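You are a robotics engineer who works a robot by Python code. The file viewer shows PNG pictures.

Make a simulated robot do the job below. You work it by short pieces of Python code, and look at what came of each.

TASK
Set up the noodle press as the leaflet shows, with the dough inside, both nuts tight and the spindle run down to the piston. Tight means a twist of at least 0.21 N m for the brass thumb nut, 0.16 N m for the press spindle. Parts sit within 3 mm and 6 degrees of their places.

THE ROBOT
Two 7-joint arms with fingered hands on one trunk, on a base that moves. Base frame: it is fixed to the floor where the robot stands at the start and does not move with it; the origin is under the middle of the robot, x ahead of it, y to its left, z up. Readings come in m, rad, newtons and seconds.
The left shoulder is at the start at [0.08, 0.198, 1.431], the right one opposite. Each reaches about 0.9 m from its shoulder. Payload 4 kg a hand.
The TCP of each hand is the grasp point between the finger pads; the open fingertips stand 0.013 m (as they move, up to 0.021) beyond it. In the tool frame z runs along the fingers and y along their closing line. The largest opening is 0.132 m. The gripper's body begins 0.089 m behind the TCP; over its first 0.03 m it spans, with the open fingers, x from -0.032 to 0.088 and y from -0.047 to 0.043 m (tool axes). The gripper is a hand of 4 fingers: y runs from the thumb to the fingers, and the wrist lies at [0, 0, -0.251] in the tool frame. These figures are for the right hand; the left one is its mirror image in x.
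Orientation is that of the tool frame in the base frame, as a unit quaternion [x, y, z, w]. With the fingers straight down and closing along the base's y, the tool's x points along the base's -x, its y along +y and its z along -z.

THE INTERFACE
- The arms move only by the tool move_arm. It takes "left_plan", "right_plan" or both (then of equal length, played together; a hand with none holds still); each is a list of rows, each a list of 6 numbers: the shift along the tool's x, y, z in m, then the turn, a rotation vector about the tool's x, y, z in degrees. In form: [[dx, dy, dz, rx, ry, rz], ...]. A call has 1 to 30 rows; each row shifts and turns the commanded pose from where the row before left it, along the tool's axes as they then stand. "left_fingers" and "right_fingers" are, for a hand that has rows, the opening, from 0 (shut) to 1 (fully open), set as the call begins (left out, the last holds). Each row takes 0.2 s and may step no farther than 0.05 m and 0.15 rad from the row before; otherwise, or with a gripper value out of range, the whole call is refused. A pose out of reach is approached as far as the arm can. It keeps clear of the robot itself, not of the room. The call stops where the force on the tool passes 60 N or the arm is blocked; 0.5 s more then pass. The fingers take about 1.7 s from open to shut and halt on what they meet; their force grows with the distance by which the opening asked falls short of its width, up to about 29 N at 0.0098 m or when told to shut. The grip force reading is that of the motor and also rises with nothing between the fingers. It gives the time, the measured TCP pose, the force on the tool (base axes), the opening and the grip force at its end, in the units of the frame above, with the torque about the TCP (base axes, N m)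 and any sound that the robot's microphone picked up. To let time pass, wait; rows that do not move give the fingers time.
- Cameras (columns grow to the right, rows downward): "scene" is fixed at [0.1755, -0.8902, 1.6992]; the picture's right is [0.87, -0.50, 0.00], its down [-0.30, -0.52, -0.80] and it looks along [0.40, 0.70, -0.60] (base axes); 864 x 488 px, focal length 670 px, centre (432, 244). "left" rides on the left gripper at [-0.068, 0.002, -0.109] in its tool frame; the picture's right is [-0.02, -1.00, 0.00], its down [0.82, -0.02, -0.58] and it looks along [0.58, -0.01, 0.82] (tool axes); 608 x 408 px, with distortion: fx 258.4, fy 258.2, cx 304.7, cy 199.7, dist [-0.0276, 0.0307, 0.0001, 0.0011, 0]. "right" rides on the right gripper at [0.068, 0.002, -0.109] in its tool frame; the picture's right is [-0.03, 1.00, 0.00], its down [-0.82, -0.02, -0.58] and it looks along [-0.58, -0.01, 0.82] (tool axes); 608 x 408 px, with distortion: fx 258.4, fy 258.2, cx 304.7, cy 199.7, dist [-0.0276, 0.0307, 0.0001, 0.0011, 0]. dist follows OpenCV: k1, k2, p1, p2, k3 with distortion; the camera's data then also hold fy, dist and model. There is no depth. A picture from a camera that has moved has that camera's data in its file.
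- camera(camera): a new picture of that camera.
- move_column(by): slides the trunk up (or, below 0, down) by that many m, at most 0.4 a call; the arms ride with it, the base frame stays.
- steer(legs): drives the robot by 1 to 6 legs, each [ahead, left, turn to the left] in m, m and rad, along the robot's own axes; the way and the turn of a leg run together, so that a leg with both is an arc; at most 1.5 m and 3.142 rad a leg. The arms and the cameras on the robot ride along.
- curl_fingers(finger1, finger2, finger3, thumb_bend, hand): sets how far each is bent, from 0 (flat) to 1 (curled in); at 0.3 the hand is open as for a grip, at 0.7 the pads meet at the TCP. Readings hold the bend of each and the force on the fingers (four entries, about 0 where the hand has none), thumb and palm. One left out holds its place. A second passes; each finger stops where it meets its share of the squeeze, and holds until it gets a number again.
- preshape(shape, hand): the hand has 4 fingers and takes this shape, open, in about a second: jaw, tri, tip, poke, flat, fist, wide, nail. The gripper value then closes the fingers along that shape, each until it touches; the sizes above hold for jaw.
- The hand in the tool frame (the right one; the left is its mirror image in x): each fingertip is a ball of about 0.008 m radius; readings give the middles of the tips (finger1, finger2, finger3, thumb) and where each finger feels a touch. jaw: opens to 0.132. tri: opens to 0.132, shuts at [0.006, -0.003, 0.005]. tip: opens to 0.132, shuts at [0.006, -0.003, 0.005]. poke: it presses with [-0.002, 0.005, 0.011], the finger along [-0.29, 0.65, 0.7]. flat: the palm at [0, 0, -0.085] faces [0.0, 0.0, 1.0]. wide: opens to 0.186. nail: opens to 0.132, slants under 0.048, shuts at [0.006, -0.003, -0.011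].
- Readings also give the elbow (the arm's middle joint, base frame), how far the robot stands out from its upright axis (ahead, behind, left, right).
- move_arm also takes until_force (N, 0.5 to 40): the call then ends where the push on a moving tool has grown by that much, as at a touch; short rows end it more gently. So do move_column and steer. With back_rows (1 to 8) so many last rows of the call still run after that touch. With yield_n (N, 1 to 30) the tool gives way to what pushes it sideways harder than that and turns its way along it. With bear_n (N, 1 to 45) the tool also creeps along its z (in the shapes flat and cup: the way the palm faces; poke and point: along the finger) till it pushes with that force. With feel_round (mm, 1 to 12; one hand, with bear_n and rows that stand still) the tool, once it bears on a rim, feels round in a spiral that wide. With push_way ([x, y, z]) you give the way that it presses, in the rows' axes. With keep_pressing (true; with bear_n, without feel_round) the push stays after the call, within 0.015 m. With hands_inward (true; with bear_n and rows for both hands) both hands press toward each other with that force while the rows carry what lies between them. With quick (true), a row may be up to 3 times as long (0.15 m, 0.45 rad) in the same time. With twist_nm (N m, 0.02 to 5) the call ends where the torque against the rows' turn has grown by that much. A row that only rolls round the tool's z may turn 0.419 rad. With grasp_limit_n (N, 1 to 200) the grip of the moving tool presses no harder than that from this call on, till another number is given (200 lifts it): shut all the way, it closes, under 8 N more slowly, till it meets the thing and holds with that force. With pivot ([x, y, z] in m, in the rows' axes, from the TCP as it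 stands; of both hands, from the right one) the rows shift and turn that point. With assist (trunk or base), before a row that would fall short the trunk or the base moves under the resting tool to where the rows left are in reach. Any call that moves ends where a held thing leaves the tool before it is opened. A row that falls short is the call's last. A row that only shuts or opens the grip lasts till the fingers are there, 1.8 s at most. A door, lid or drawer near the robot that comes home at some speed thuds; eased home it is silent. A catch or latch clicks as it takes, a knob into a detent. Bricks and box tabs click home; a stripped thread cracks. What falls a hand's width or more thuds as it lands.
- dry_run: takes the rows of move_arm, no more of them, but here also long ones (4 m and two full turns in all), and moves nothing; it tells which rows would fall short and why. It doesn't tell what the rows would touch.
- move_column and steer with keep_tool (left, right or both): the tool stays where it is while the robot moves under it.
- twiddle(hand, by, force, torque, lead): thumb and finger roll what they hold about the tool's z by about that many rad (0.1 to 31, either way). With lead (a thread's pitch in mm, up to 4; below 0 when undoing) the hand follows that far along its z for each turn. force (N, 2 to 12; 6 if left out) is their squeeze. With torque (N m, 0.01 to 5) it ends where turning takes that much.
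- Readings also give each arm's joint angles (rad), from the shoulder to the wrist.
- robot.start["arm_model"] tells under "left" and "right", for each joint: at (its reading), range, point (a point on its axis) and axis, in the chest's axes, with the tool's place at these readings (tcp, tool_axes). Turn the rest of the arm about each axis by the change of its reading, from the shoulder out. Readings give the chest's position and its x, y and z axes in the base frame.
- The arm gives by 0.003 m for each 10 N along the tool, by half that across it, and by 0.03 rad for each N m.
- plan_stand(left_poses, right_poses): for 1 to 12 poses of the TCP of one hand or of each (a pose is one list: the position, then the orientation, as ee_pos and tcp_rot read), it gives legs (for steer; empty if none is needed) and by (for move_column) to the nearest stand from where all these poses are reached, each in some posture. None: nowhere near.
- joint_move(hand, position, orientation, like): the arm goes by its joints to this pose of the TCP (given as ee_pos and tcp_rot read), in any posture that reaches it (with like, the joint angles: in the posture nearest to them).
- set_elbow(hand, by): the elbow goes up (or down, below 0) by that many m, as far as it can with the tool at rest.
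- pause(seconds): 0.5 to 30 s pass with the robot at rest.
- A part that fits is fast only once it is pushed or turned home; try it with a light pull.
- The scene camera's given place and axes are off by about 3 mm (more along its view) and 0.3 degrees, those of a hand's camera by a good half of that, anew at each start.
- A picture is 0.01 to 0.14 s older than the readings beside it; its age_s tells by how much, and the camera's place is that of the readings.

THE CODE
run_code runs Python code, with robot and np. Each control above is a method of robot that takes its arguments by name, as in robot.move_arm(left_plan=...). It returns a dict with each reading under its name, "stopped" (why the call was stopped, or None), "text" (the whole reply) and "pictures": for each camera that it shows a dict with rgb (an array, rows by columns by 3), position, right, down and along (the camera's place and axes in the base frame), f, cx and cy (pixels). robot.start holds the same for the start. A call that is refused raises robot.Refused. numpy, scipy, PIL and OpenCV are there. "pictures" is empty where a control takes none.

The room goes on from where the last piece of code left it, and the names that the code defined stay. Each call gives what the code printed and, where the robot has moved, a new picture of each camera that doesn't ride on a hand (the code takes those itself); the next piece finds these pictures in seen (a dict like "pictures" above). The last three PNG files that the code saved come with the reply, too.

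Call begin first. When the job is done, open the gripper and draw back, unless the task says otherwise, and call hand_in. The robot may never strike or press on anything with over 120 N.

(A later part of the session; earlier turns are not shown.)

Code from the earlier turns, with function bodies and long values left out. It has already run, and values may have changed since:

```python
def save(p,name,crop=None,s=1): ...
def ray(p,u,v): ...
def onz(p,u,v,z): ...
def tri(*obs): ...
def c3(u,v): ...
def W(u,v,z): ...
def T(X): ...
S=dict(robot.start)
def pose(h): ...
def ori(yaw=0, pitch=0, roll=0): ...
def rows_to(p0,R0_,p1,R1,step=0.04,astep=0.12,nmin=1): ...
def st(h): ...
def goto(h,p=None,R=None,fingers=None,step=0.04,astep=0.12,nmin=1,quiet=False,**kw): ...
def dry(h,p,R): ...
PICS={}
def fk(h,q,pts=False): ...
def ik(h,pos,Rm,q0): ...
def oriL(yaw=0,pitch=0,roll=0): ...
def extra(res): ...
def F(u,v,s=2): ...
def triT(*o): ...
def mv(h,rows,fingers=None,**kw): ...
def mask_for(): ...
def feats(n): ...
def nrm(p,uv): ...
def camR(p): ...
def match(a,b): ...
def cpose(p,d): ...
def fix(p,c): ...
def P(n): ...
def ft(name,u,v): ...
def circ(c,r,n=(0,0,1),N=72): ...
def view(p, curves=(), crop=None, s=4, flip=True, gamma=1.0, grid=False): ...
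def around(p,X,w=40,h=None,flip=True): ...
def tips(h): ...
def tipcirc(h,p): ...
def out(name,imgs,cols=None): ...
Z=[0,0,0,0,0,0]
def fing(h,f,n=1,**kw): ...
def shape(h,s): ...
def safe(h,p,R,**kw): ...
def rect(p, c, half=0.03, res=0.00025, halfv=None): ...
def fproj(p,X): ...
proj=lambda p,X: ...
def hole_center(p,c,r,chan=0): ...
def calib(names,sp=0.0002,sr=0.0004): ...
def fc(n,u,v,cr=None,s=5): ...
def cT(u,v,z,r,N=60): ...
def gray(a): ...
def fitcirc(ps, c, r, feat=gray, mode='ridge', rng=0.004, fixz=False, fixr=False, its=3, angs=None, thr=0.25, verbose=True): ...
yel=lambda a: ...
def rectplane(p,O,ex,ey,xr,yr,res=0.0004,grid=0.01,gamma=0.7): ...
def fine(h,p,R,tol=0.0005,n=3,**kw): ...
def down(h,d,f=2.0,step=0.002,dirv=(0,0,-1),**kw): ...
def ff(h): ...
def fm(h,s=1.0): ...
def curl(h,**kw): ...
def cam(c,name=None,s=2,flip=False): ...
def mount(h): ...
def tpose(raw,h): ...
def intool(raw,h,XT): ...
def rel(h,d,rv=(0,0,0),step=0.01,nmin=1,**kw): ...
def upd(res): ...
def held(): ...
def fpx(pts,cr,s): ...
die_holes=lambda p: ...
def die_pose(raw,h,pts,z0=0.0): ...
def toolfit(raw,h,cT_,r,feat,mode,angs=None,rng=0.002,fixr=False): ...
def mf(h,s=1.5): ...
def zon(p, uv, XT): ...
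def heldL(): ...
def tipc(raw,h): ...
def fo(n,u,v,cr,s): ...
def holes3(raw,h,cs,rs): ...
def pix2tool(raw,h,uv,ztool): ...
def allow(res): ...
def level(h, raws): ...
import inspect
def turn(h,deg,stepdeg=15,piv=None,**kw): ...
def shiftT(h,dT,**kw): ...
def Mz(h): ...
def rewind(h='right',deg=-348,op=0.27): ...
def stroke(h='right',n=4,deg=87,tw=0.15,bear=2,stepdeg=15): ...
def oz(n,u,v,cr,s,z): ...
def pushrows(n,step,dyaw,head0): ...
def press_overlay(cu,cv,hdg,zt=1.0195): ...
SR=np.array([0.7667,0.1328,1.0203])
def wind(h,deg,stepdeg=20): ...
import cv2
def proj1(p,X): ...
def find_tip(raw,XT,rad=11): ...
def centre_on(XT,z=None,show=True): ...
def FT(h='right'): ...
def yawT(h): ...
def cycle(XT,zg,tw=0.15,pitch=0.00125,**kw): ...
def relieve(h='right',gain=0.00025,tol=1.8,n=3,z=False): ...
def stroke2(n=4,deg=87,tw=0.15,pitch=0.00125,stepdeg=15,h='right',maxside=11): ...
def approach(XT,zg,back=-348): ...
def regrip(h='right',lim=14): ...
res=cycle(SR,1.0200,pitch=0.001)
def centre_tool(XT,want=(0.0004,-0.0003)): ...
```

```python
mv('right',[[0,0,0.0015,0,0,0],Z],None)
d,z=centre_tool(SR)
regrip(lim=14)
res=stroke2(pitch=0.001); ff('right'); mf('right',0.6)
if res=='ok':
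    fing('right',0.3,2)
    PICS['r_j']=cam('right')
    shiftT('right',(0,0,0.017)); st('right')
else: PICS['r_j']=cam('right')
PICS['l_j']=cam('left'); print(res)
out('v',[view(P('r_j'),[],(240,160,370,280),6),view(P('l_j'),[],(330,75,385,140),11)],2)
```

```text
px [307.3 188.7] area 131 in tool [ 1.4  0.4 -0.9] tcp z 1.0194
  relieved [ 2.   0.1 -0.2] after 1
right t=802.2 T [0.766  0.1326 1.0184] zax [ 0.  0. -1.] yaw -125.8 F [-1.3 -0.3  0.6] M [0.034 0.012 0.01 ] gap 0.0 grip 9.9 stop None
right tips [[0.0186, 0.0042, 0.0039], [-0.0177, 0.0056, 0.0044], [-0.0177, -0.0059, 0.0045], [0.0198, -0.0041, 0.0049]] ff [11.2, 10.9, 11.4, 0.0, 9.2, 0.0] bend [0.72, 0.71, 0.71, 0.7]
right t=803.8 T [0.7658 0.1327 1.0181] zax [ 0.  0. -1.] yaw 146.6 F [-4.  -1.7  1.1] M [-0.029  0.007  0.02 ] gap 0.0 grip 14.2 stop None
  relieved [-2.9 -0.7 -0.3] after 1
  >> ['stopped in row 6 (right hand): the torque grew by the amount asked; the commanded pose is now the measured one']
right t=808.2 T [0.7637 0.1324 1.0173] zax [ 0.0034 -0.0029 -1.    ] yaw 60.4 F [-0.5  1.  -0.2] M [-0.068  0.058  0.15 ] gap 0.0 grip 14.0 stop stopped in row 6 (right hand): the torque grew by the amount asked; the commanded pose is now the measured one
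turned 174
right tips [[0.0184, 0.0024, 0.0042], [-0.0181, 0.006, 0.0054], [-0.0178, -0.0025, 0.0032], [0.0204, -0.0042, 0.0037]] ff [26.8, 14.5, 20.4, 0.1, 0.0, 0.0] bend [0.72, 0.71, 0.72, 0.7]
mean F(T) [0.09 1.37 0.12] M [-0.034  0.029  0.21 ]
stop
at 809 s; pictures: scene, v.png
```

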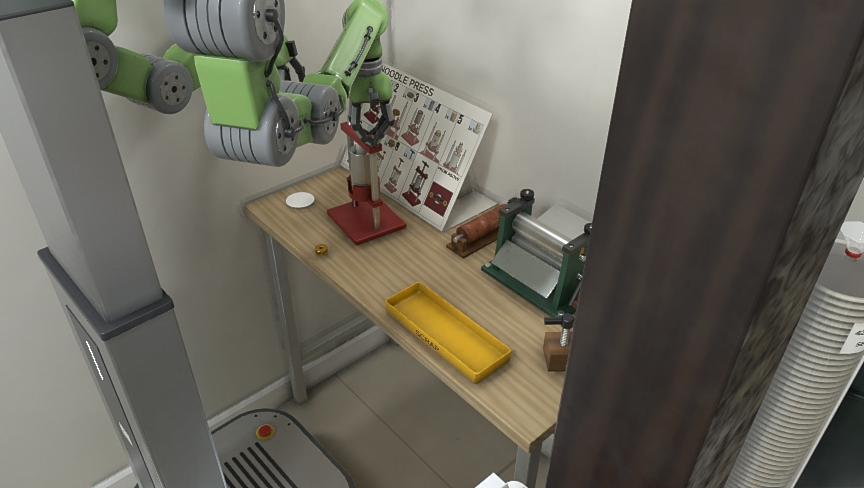

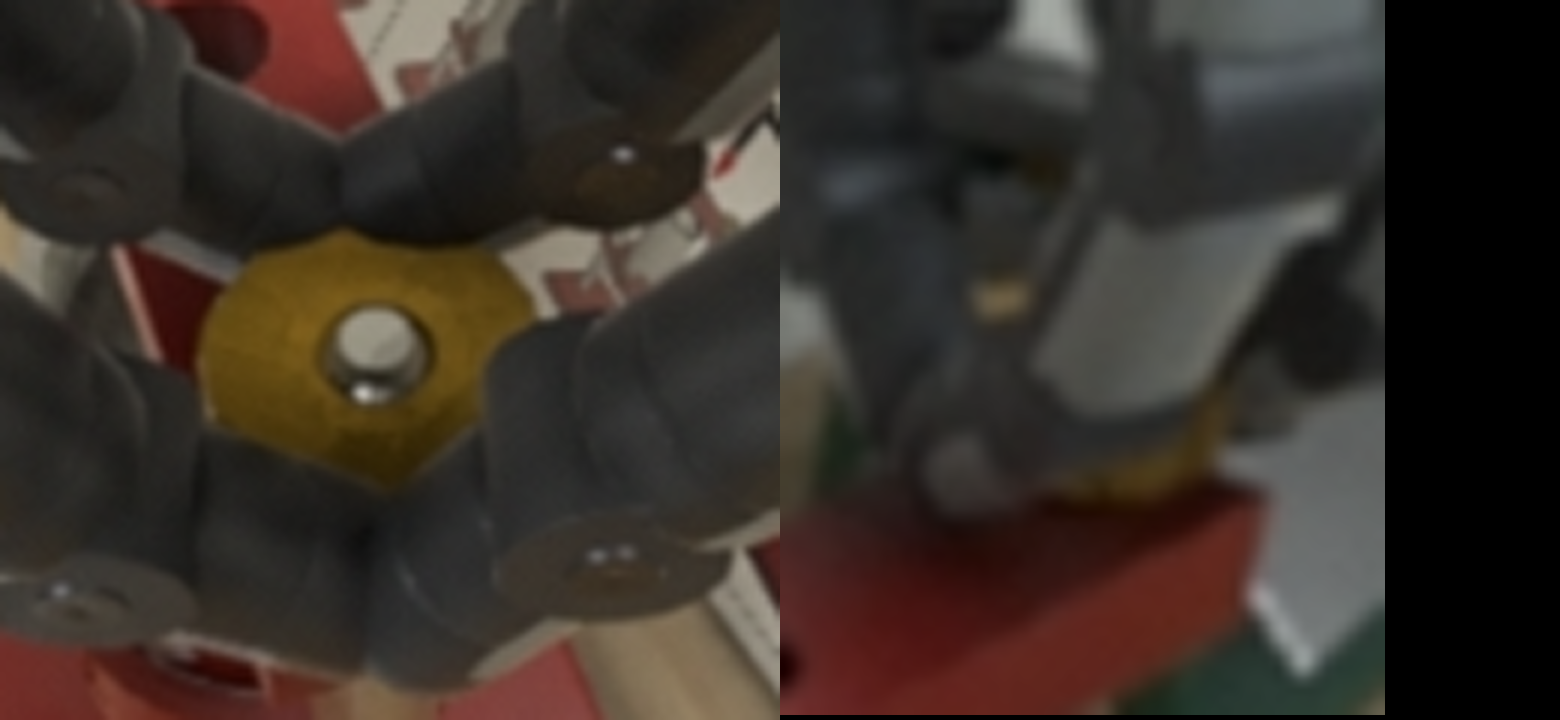

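```python
def torque_read(h='right',n=3):
    v=[]
    for i in range(n):
        upd(robot.pause(seconds=0.5)); v.append(S[h+'_moment'][2])
    return float(np.mean(v)),v
def tighten(target,stepdeg=3,nmax=12,h='right',piv=None):
    for i in range(nmax):
        kw={} if piv is None else {'pivot':list(piv)}
        r=mv(h,[[0,0,0,0,0,stepdeg],Z],None,**kw)
        m,v=torque_read(h,2)
        f=np.array(S[h+'_mean force']); f=T(f)-T(np.zeros(3))
        snd=[l for l in r['text'].split('\n') if 'sound' in l or 'crack' in l or 'click' in l]
        print(i,'yaw',round(yawT(h),1),'Mz',v,'F',np.round(f,1),'ff',S[h+'_finger forces'],snd)
        if m>=target or snd or np.hypot(f[0],f[1])>8: break
    return m
print(torque_read())
tighten(0.31,3,8)
```

```text
(0.17, [0.16, 0.18, 0.17])
0 yaw 57.8 Mz [0.23, 0.19] F [ 2.   2.3 -4.5] ff [27.5, 14.2, 21.6, 0.1, 0.1, 0.0] []
1 yaw 54.9 Mz [0.22, 0.24] F [ 1.9  2.4 -6.2] ff [28.1, 14.8, 22.0, 0.1, 0.0, 0.0] []
2 yaw 51.7 Mz [0.24, 0.28] F [ 0.5  1.9 -7.8] ff [29.0, 14.8, 22.1, 0.1, 0.0, 0.1] []
3 yaw 48.8 Mz [0.24, 0.29] F [ 0.5  1.4 -5.9] ff [29.9, 14.9, 22.4, 0.0, 0.1, 0.1] []
4 yaw 46.0 Mz [0.28, 0.25] F [ 0.4  1.7 -4.9] ff [30.8, 14.9, 23.4, 0.0, 0.1, 0.0] []
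5 yaw 42.9 Mz [0.28, 0.29] F [ 0.4  1.6 -5.3] ff [31.4, 14.4, 24.0, 0.0, 0.1, 0.1] []
6 yaw 40.1 Mz [0.3, 0.28] F [ 0.9  1.2 -5.1] ff [31.9, 14.6, 24.8, 0.1, 0.0, 0.0] []
7 yaw 36.9 Mz [0.33, 0.29] F [ 2.6  0.4 -4.9] ff [32.6, 13.6, 26.7, 0.0, 0.1, 0.1] []
at 823 s; pictures: scene
```

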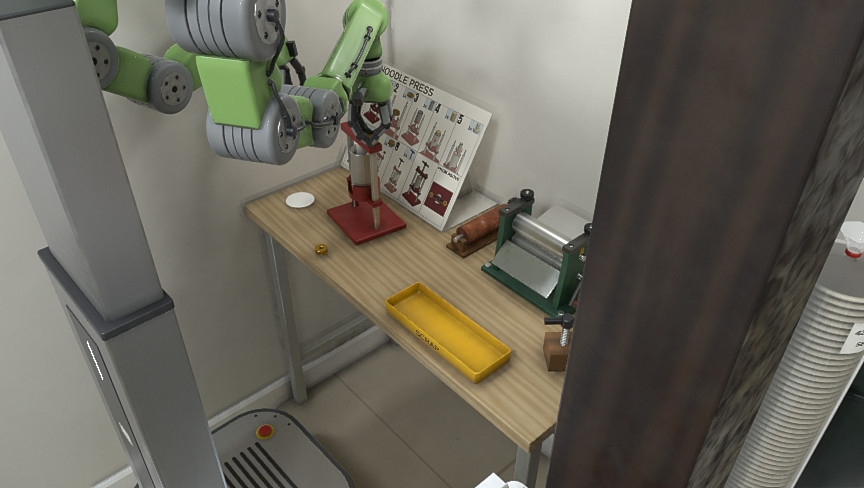

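```python
fing('right',0.3,2)
st('right')
shiftT('right',(0,0,0.02))
rel('right',(0,0,-0.05),step=0.02)
PICS['l_k']=cam('left'); PICS['r_k']=cam('right','rk',flip=True)
out('v',[view(P('l_k'),[cT(SR[0],SR[1],1.0157,0.015),cT(SR[0],SR[1],1.0017,0.008)],(330,75,385,140),12),view(P('l_k'),[],(230,60,400,330),3)],2)
```

```text
right t=824.5 T [0.7636 0.1324 1.0193] zax [ 0.  0. -1.] yaw 36.9 F [-0.2 -0.7 -0.3] M [ 0.017 -0.014 -0.01 ] gap 0.0409 grip 0.1 stop None
right t=826.9 T [0.7632 0.1329 1.0877] zax [ 0.  0. -1.] yaw 36.4 F [-0.7  0.1  0. ] M [-0.014 -0.017  0.   ] gap 0.0406 grip 0.0 stop None
at 827 s; pictures: scene, rk.png, v.png
```

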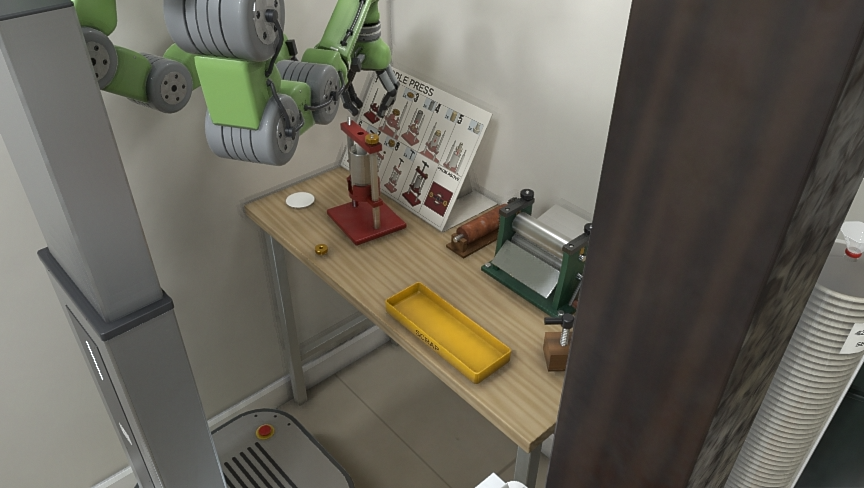

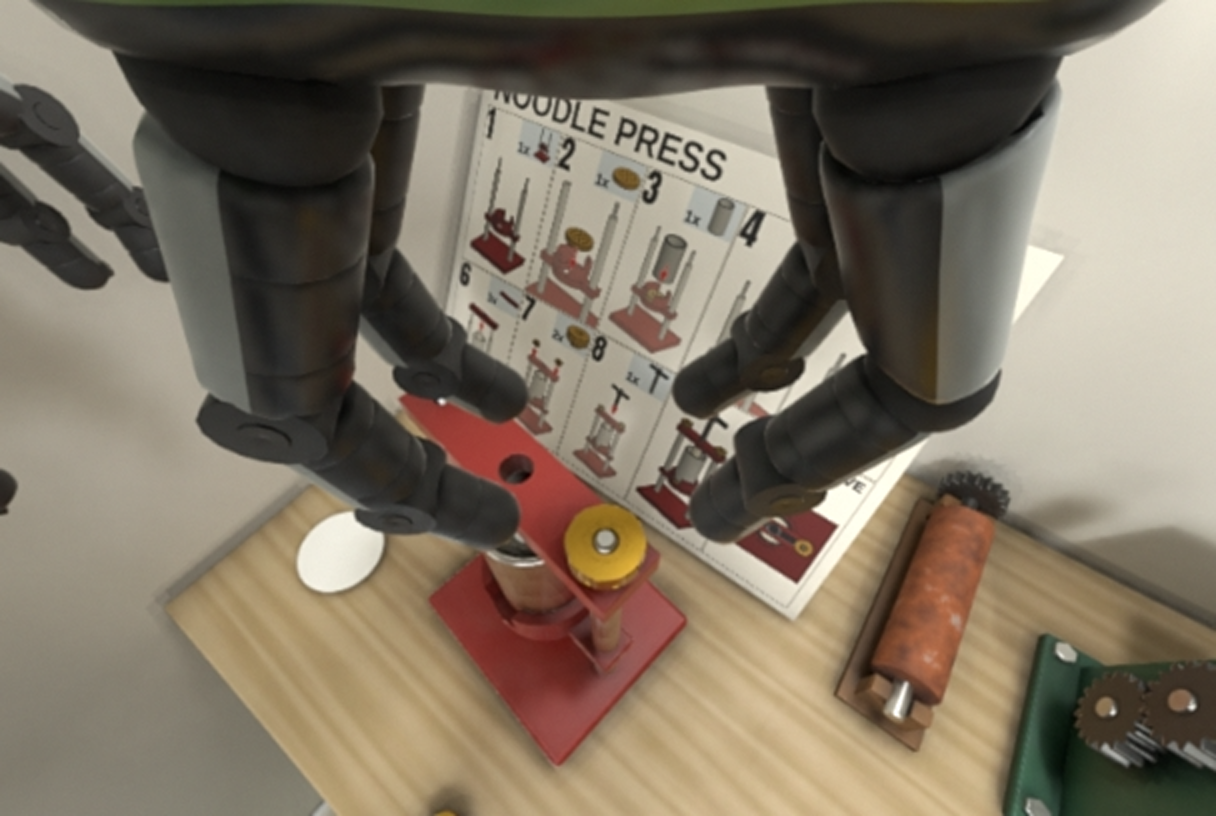

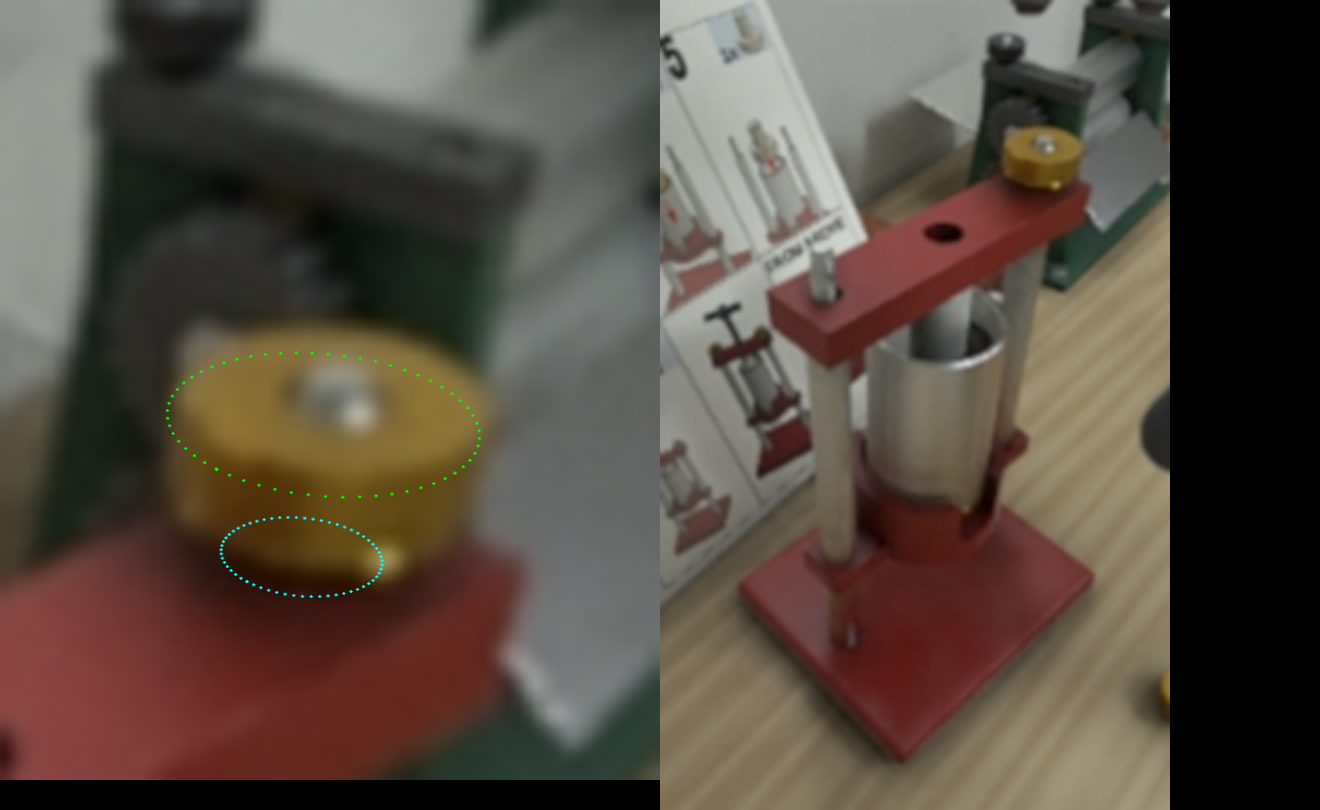

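```python
st('left'); print(S['stands out'])
for p,o in [((0.60,0.33,0.93),(-25,10)),((0.59,0.33,0.90),(-25,15)),((0.61,0.34,0.95),(-28,12)),((0.60,0.33,0.88),(-25,25))]:
    print(p,o,str(dry('left',W(*p),oriL(*o))).split('\n')[0][:220])
print(dry('right',W(0.622,0.13,1.09),ori(0,0)).split('\n')[0])
print(S["right joints allow a turn about the tool's z of"])
```

```text
left t=826.9 T [0.6921 0.338  1.057 ] zax [ 0.0808 -0.1153 -0.99  ] yaw 125.1 F [-0.8 -0.   0. ] M [0.032 0.003 0.   ] gap 0.0908 grip 0.1 stop None
[0.553, 0.275, 0.356, 0.29]
(0.6, 0.33, 0.93) (-25, 10) every row is in reach
(0.59, 0.33, 0.9) (-25, 15) every row is in reach
(0.61, 0.34, 0.95) (-28, 12) every row is in reach
(0.6, 0.33, 0.88) (-25, 25) left hand would fall short: row 4 (row 4: the arm would meet the robot's body; short by 0.022 m and 0.07 rad; the last pose is in reach with the trunk moved by -0.15 m; with assist the robot looks for a place from which 
every row is in reach
[2.793, -3.665]
at 827 s; pictures: scene
```

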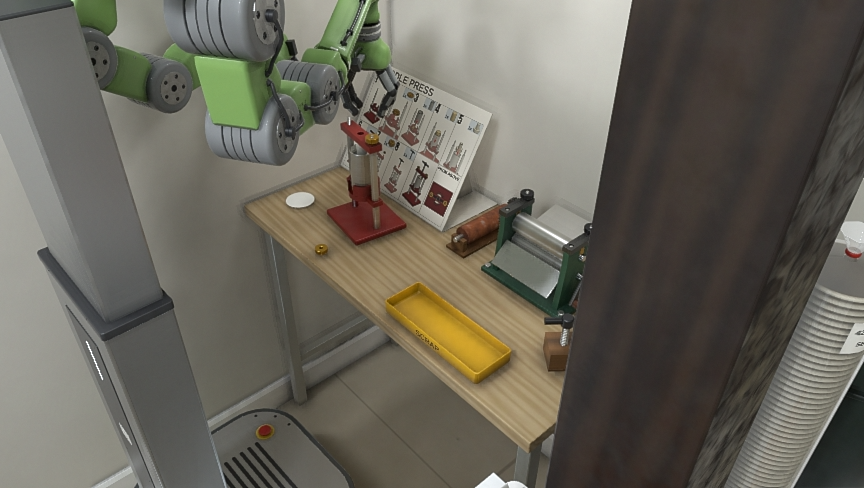

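```python
safe('right',W(0.63,0.14,1.085),ori(0,0),fingers=0.3)
safe('right',W(0.622,0.158,0.90),ori(0,0))
safe('right',W(0.622,0.158,0.83),ori(0,0),step=0.02)
PICS['r_m']=cam('right')
out('v',[view(P('r_m'),[cT(0.622,0.158,0.777,0.015),cT(0.622,0.158,0.777,0.004)],(240,200,370,330),7)])
```

```text
right t=828.6 T [0.6291 0.1409 1.0857] zax [ 0.0084  0.003  -1.    ] yaw -0.3 F [ 0.4 -0.1  0. ] M [ 0.019 -0.005  0.03 ] gap 0.0406 grip 0.0 stop None
right t=829.9 T [0.6206 0.1559 0.8995] zax [-0.0049 -0.0075 -1.    ] yaw 0.3 F [ 0.5 -0.5 -0.2] M [ 0.019 -0.005  0.   ] gap 0.0406 grip 0.0 stop None
right t=831.2 T [0.6231 0.1594 0.8295] zax [ 0.002  -0.0002 -1.    ] yaw -0.2 F [-0.4 -0.1  0.1] M [ 0.025 -0.026  0.01 ] gap 0.0406 grip 0.1 stop None
at 831 s; pictures: scene, v.png
```

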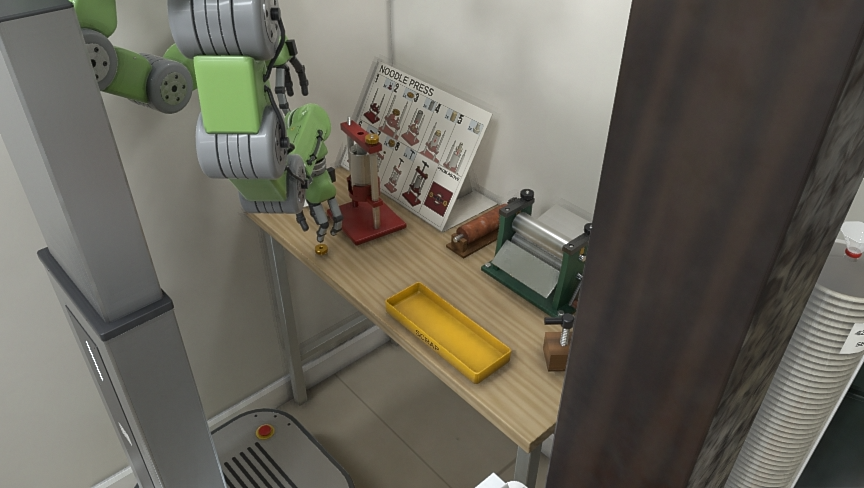

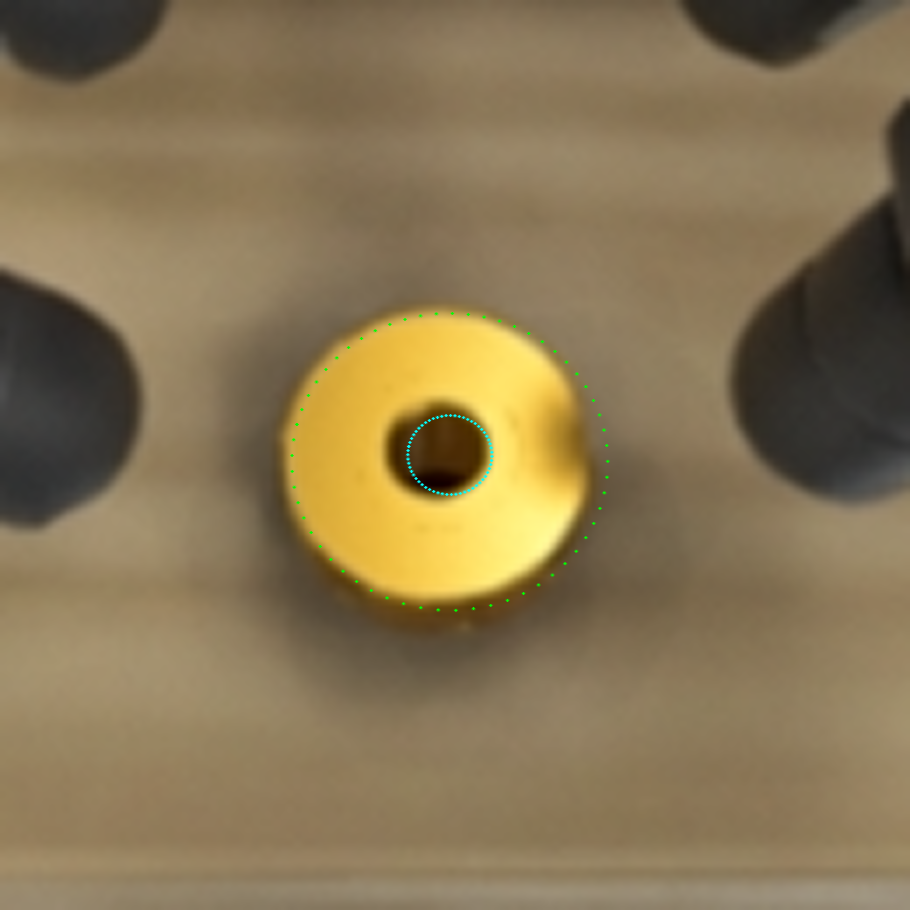

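```python
def find_hole(raw,XT,rad=13):
    p=fix(raw,'r')
    uv=np.ravel(proj(p,np.array([W(*XT)])))
    img=raw['rgb'].astype(float)
    u0,v0=int(round(uv[0])),int(round(uv[1]))
    sub=img[v0-rad:v0+rad+1,u0-rad:u0+rad+1,0]
    thr=(np.percentile(sub,10)+np.percentile(sub,75))/2
    m=(sub<thr).astype(np.uint8)
    n,lab,stats,cen=cv2.connectedComponentsWithStats(m)
    k=1+np.argmax(stats[1:,4])
    return (cen[k][0]+u0-rad,cen[k][1]+v0-rad),stats[k,4]
def centre_hole(XT,want=(0.0004,-0.0004)):
    raw=cam('right'); PICS['r_t']=raw
    uv,a=find_hole(raw,XT)
    tc=T(np.array(S['right_ee_pos']))
    zt=(tc[2]+T(np.array(tpose(raw,'right')[0]))[2])/2-XT[2]
    q=np.ravel(pix2tool(raw,'right',uv,zt))
    d=q[:2]-np.array(want)
    print('px',np.round(uv,1),'area',a,'in tool',np.round(q*1000,1),'tcp z',round(XT[2]+zt,4))
    return d,XT[2]+zt
NL=np.array([0.6225,0.159,0.7765])
fing('right',0.25,1)
down('right',0.038,2.5,0.004)
for i in range(2):
    d,z=centre_hole(NL)
    if np.hypot(*d)<0.0006: break
    mv('right',[[0.8*d[0],0.8*d[1],0,0,0,0],Z],None)
down('right',0.024,2.0,0.002)
d,z=centre_hole(NL); ff('right')
out('v',[view(P('r_t'),[],(240,160,370,280),6)])
```

```text
right t=834.6 T [0.6246 0.1578 0.7925] zax [ 0.0022  0.0017 -1.    ] yaw -0.2 F [-0.7 -0.5 -0.8] M [0.044 0.01  0.01 ] gap 0.0327 grip 0.0 stop None
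px [308.4 168.5] area 222 in tool [ 3.4  1.2 16.2] tcp z 0.7927
px [306.4 172.4] area 210 in tool [ 0.7  0.  16.7] tcp z 0.7932
  >> ["stopped in row 12 (right hand): the force on the tool changed by as much as was asked; the commanded pose now lies on the row's line, as far along as the tool got"]
right t=837.9 T [0.622  0.1581 0.7743] zax [ 0.0022  0.0018 -1.    ] yaw -0.1 F [0.3 0.3 0.4] M [-0.005  0.022  0.02 ] gap 0.0325 grip 0.0 stop stopped in row 12 (right hand): the force on the tool changed by as much as was asked; the commanded pose now lies on the row's line, as far along as the tool got
px [306.3 188.4] area 252 in tool [ 2.3 -0.1 -2. ] tcp z 0.7745
right tips [[0.0182, 0.0235, 0.005], [-0.0178, 0.0249, 0.0054], [-0.0182, -0.0253, 0.0044], [0.018, -0.0237, 0.0056]] ff [0.0, 0.0, 0.1, 0.1, 0.0, 0.0] bend [0.6, 0.6, 0.6, 0.6]
at 838 s; pictures: scene, v.png
```

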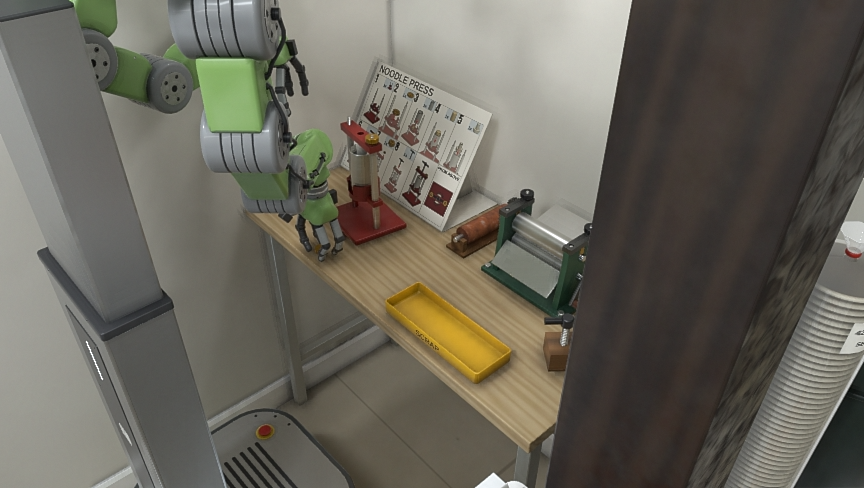

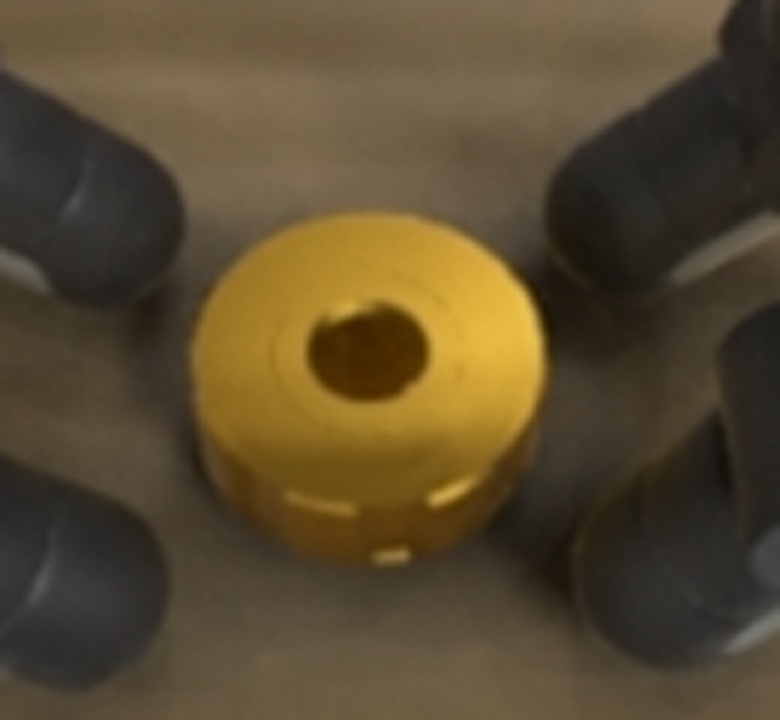

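```python
r=mv('right',[Z]*3,0.0,grasp_limit_n=10,bear_n=1.5)
st('right'); ff('right')
r=mv('right',[Z]*3,None)
ff('right')
mv('right',[[0,0,-0.004,0,0,0]]*3,None)
st('right'); ff('right')
PICS['r_n']=cam('right')
out('v',[view(P('r_n'),[],(240,160,370,280),6)])
```

```text
right t=840.0 T [0.6205 0.1581 0.775 ] zax [ 0.0022  0.0018 -1.    ] yaw -0.1 F [-1.1 -0.3  0.2] M [ 0.012 -0.034 -0.01 ] gap 0.0002 grip 8.7 stop None
right tips [[0.0182, 0.0028, 0.0038], [-0.0183, 0.003, 0.0028], [-0.0179, -0.0022, 0.004], [0.0198, -0.0007, 0.004]] ff [9.2, 0.0, 0.0, 0.1, 7.2, 0.0] bend [0.72, 0.72, 0.73, 0.7]
right tips [[0.0183, 0.0022, 0.0043], [-0.0178, 0.0038, 0.0037], [-0.0184, -0.0017, 0.0047], [0.0208, -0.0023, 0.0045]] ff [16.9, 9.2, 20.0, 0.0, 11.7, 0.0] bend [0.72, 0.72, 0.72, 0.7]
right t=843.0 T [0.6216 0.1601 0.7899] zax [ 0.0022  0.0018 -1.    ] yaw -0.1 F [ 0.3 -0.1 -1. ] M [-0.039  0.009 -0.01 ] gap 0.0002 grip 10.2 stop None
right tips [[0.0179, 0.0048, 0.0047], [-0.0176, 0.0028, 0.0043], [-0.0176, -0.0029, 0.0052], [0.0214, -0.004, 0.0049]] ff [19.9, 7.4, 18.1, 0.0, 0.0, 0.0] bend [0.71, 0.72, 0.72, 0.7]
at 843 s; pictures: scene, v.png
```

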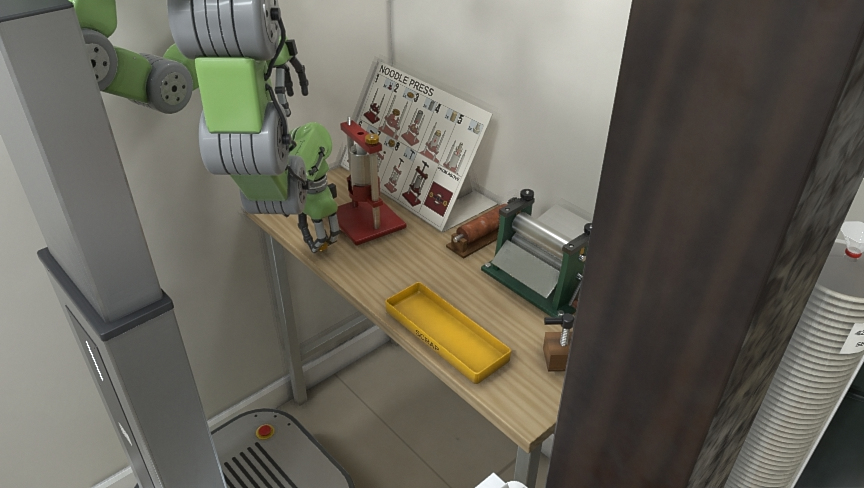

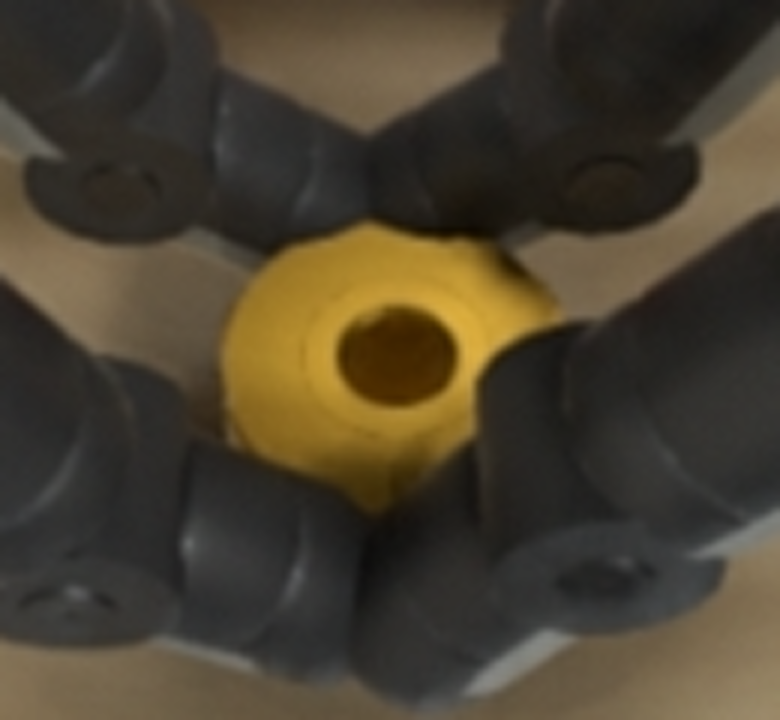

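```python
down('right',0.02,1.5,0.002)
fing('right',0.25,2)
mv('right',[[0,0,-0.002,0,0,0],Z],None)
for i in range(3):
    d,z=centre_hole(NL,want=(0.0010,0.0003))
    if np.hypot(*d)<0.0007: break
    mv('right',[[0.8*d[0],0.8*d[1],0,0,0,0],Z],None)
down('right',0.006,1.5,0.001)
d,z=centre_hole(NL)
r=mv('right',[Z]*3,0.0,grasp_limit_n=10,bear_n=1.5)
st('right'); ff('right')
r=mv('right',[Z]*3,None)
ff('right')
PICS['r_n']=cam('right')
out('v',[view(P('r_t'),[],(240,160,370,280),6),view(P('r_n'),[],(240,160,370,280),6)],2)
```

```text
>> ["stopped in row 10 (right hand): the force on the tool changed by as much as was asked; the commanded pose now lies on the row's line, as far along as the tool got"]
right t=845.4 T [0.6224 0.1596 0.7756] zax [ 0.0022  0.0018 -1.    ] yaw -0.1 F [-0.1 -0.1 -0.5] M [0.007 0.029 0.   ] gap 0.0002 grip 10.4 stop stopped in row 10 (right hand): the force on the tool changed by as much as was asked; the commanded pose now lies on the row's line, as far along as the tool got
px [300. 188.] area 303 in tool [ 0.5 -3.3  1.2] tcp z 0.7777
px [303.  188.7] area 183 in tool [ 0.4 -1.8  0.7] tcp z 0.7772
px [303.1 187.9] area 188 in tool [ 0.  -1.7  1.9] tcp z 0.7784
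  >> ["stopped in row 3 (right hand): the force on the tool changed by as much as was asked; the commanded pose now lies on the row's line, as far along as the tool got"]
right t=850.6 T [0.6232 0.1533 0.7763] zax [ 0.0022  0.0018 -1.    ] yaw -0.1 F [-0.6 -0.9 -0.5] M [ 0.003 -0.032 -0.04 ] gap 0.0321 grip 0.6 stop stopped in row 3 (right hand): the force on the tool changed by as much as was asked; the commanded pose now lies on the row's line, as far along as the tool got
px [330.4 189.8] area 152 in tool [-0.1 11.9 -0.2] tcp z 0.7763
right t=852.8 T [0.6236 0.1537 0.7743] zax [ 0.0022  0.0018 -1.    ] yaw -0.1 F [ 0.2  0.6 -0.1] M [ 0.007 -0.012 -0.01 ] gap 0.0 grip 8.7 stop None
right tips [[0.0177, 0.006, 0.0041], [-0.0185, 0.0053, 0.0057], [-0.0183, -0.003, 0.0047], [0.0187, -0.0053, 0.0054]] ff [0.0, 0.0, 0.0, 0.0, 0.0, 0.0] bend [0.71, 0.71, 0.72, 0.7]
right tips [[0.0177, 0.006, 0.0041], [-0.0182, 0.0041, 0.0048], [-0.0182, -0.0029, 0.005], [0.0187, -0.0052, 0.0036]] ff [0.1, 0.0, 0.0, 0.0, 0.1, 0.1] bend [0.71, 0.71, 0.72, 0.7]
at 854 s; pictures: scene, v.png
```

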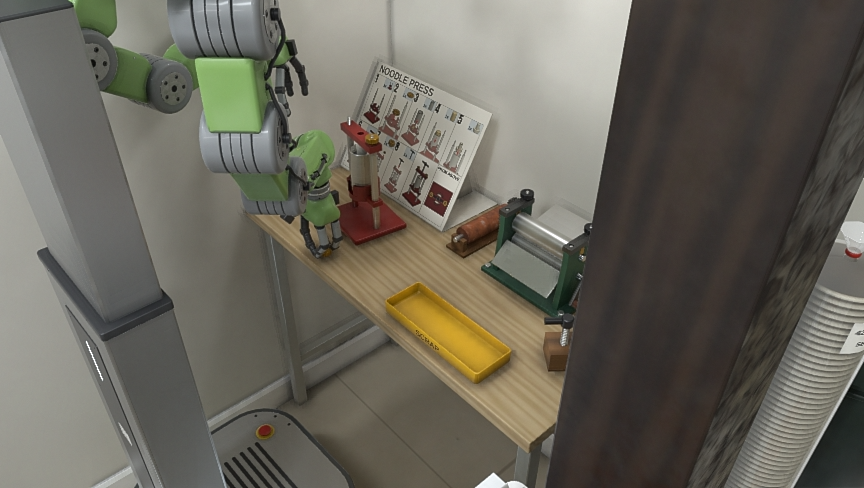

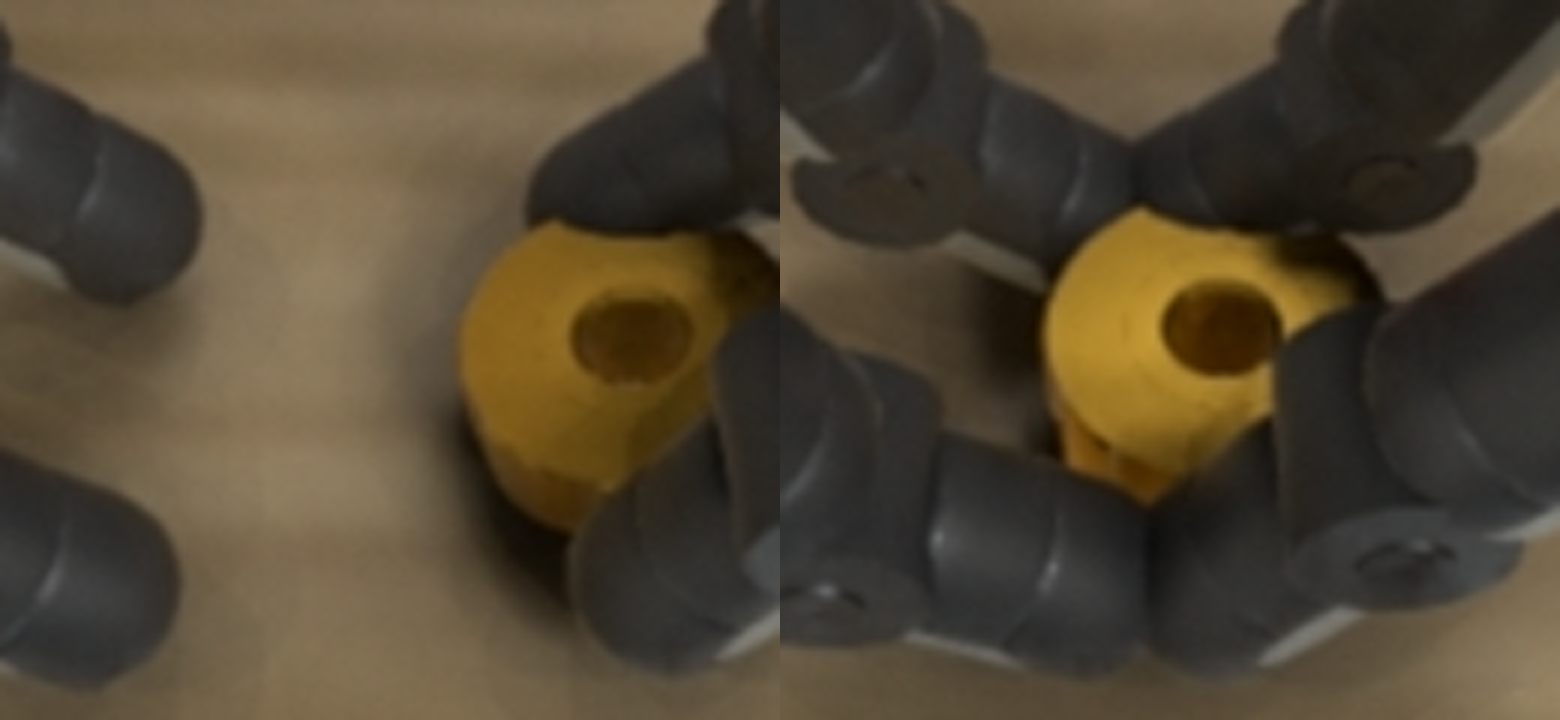

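```python
fing('right',0.3,2); ff('right')
PICS['r_n']=cam('right')
mv('right',[[0,0,-0.003,0,0,0]]*6,None); st('right'); ff('right')
PICS['r_t']=cam('right')
out('v',[view(P('r_n'),[],(220,160,400,300),5),view(P('r_t'),[],(220,160,400,300),5)],2)
```

```text
right tips [[0.0182, 0.0121, 0.0007], [-0.0177, 0.0124, 0.0006], [-0.018, -0.0141, 0.0016], [0.0191, -0.0198, 0.0015]] ff [0.0, 0.1, 1.8, 0.1, 1.5, 0.0] bend [0.69, 0.7, 0.68, 0.6]
right t=856.8 T [0.6227 0.1538 0.7921] zax [ 0.0022  0.0018 -1.    ] yaw -0.1 F [ 0.6 -0.2  0.2] M [ 0.041  0.042 -0.01 ] gap 0.039 grip 0.3 stop None
right tips [[0.0175, 0.0261, 0.0051], [-0.0188, 0.0254, 0.0043], [-0.0174, -0.0261, 0.005], [0.0191, -0.0274, 0.0054]] ff [0.0, 0.1, 2.6, 0.0, 1.7, 0.0] bend [0.59, 0.59, 0.59, 0.58]
at 857 s; pictures: scene, v.png
```

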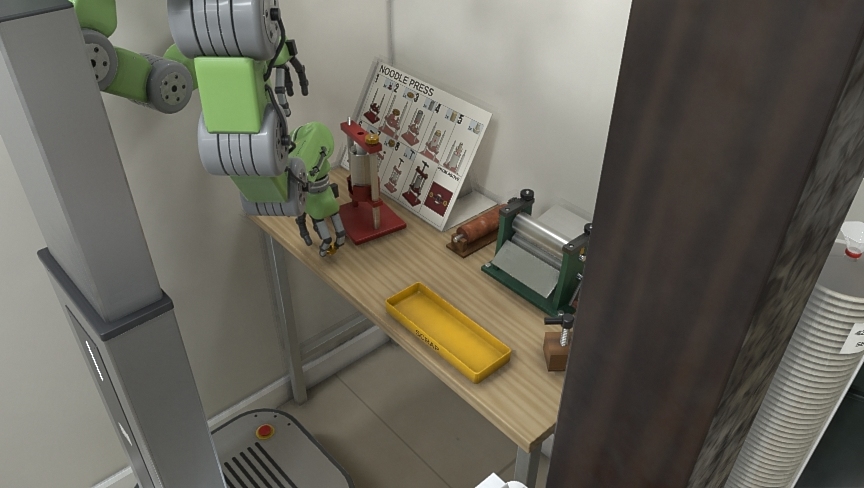

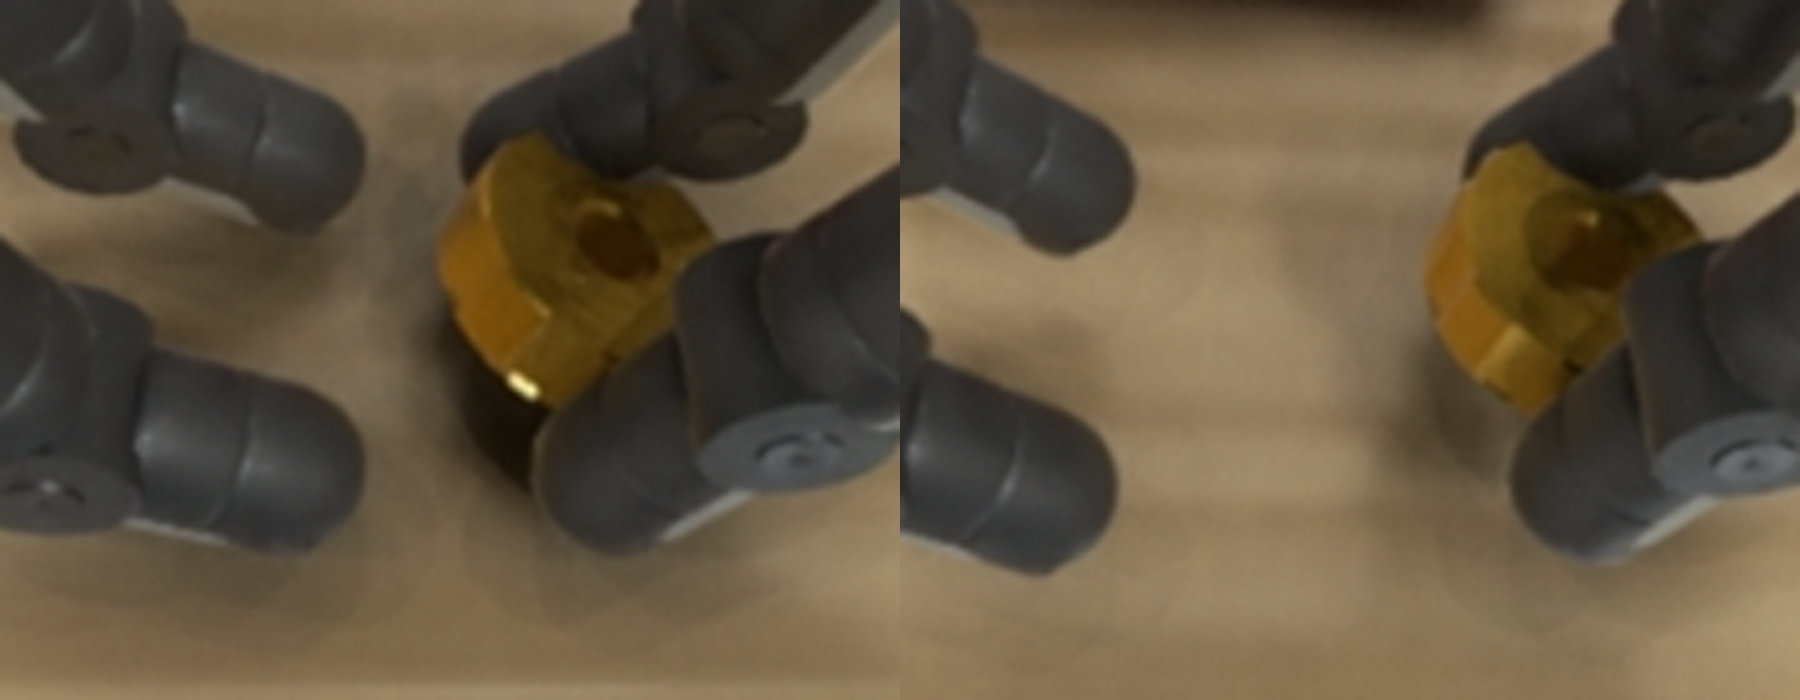

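```python
down('right',0.022,1.2,0.0015)
ff('right')
PICS['r_n']=cam('right'); PICS['l_n']=cam('left')
out('v',[view(P('r_n'),[],(240,160,420,300),5),view(P('l_n'),[],(370,240,460,340),7)],2)
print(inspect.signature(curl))
```

```text
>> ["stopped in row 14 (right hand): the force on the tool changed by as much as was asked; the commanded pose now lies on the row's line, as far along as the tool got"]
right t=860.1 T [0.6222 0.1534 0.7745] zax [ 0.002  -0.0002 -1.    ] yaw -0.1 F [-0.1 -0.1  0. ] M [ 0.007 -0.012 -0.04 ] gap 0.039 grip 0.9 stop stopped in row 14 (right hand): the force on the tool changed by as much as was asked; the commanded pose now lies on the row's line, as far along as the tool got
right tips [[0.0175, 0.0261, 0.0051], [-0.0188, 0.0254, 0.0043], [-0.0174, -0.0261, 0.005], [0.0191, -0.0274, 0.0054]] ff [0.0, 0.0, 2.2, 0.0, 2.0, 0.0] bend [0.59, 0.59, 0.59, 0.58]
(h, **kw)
at 860 s; pictures: scene, v.png
```

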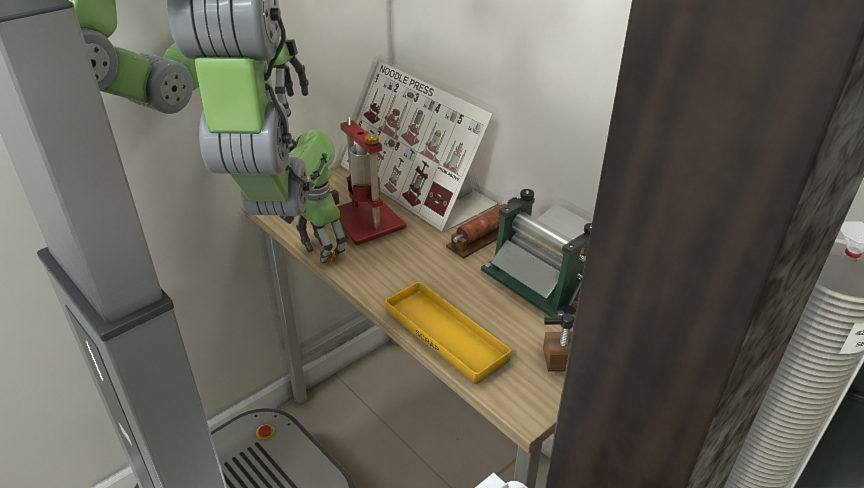

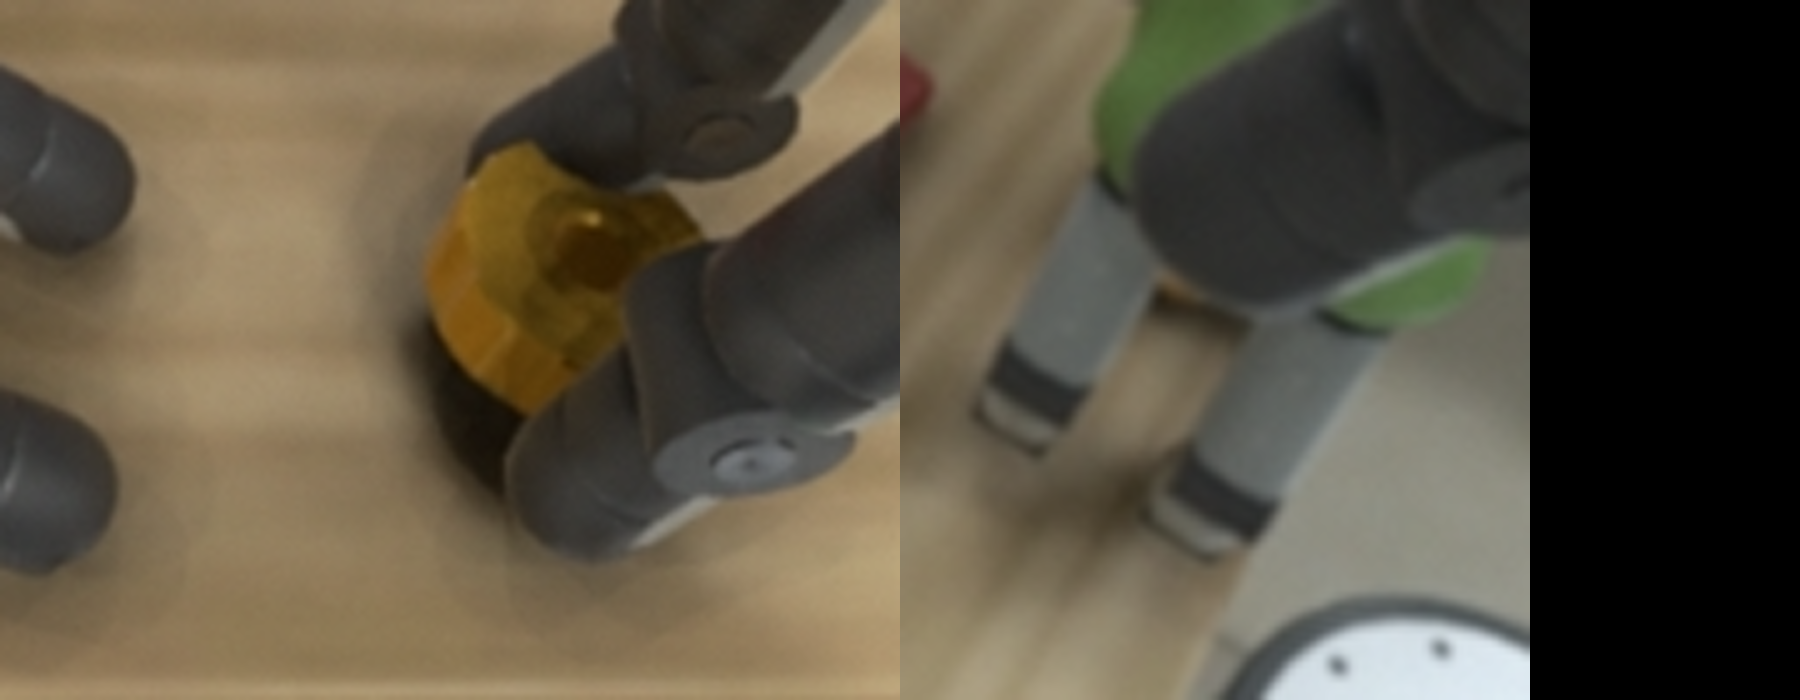

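```python
mv('right',[[0,0,-0.001,0,0,0],Z],None)
curl('right',finger3=0.52); ff('right')
PICS['r_n']=cam('right')
curl('right',finger3=0.42); ff('right')
PICS['r_t']=cam('right')
out('v',[view(P('r_n'),[],(240,160,420,300),5),view(P('r_t'),[],(240,160,420,300),5)],2)
```

```text
right tips [[0.0175, 0.0261, 0.0051], [-0.0188, 0.0254, 0.0043], [-0.0173, -0.039, 0.0052], [0.0175, -0.0268, 0.005]] ff [0.0, 0.0, 1.7, 0.1, 1.7, 0.1] bend [0.59, 0.59, 0.52, 0.58]
 touch [None, None, [-0.015, -0.0372, 0.0037], [0.0135, -0.0328, 0.0025]] None []
right tips [[0.0175, 0.0261, 0.0051], [-0.0188, 0.0254, 0.0043], [-0.0173, -0.039, 0.0052], [0.0175, -0.0268, 0.005]] ff [0.0, 0.0, 1.7, 0.1, 1.7, 0.1] bend [0.59, 0.59, 0.52, 0.58]
right tips [[0.0175, 0.0261, 0.0051], [-0.0188, 0.0254, 0.0043], [-0.0181, -0.053, 0.0052], [0.0175, -0.0268, 0.005]] ff [0.0, 0.0, 0.0, 0.1, 0.3, 0.0] bend [0.59, 0.59, 0.43, 0.58]
 touch None None []
right tips [[0.0175, 0.0261, 0.0051], [-0.0188, 0.0254, 0.0043], [-0.0181, -0.053, 0.0052], [0.0175, -0.0268, 0.005]] ff [0.0, 0.0, 0.0, 0.1, 0.3, 0.0] bend [0.59, 0.59, 0.43, 0.58]
at 862 s; pictures: scene, v.png
```

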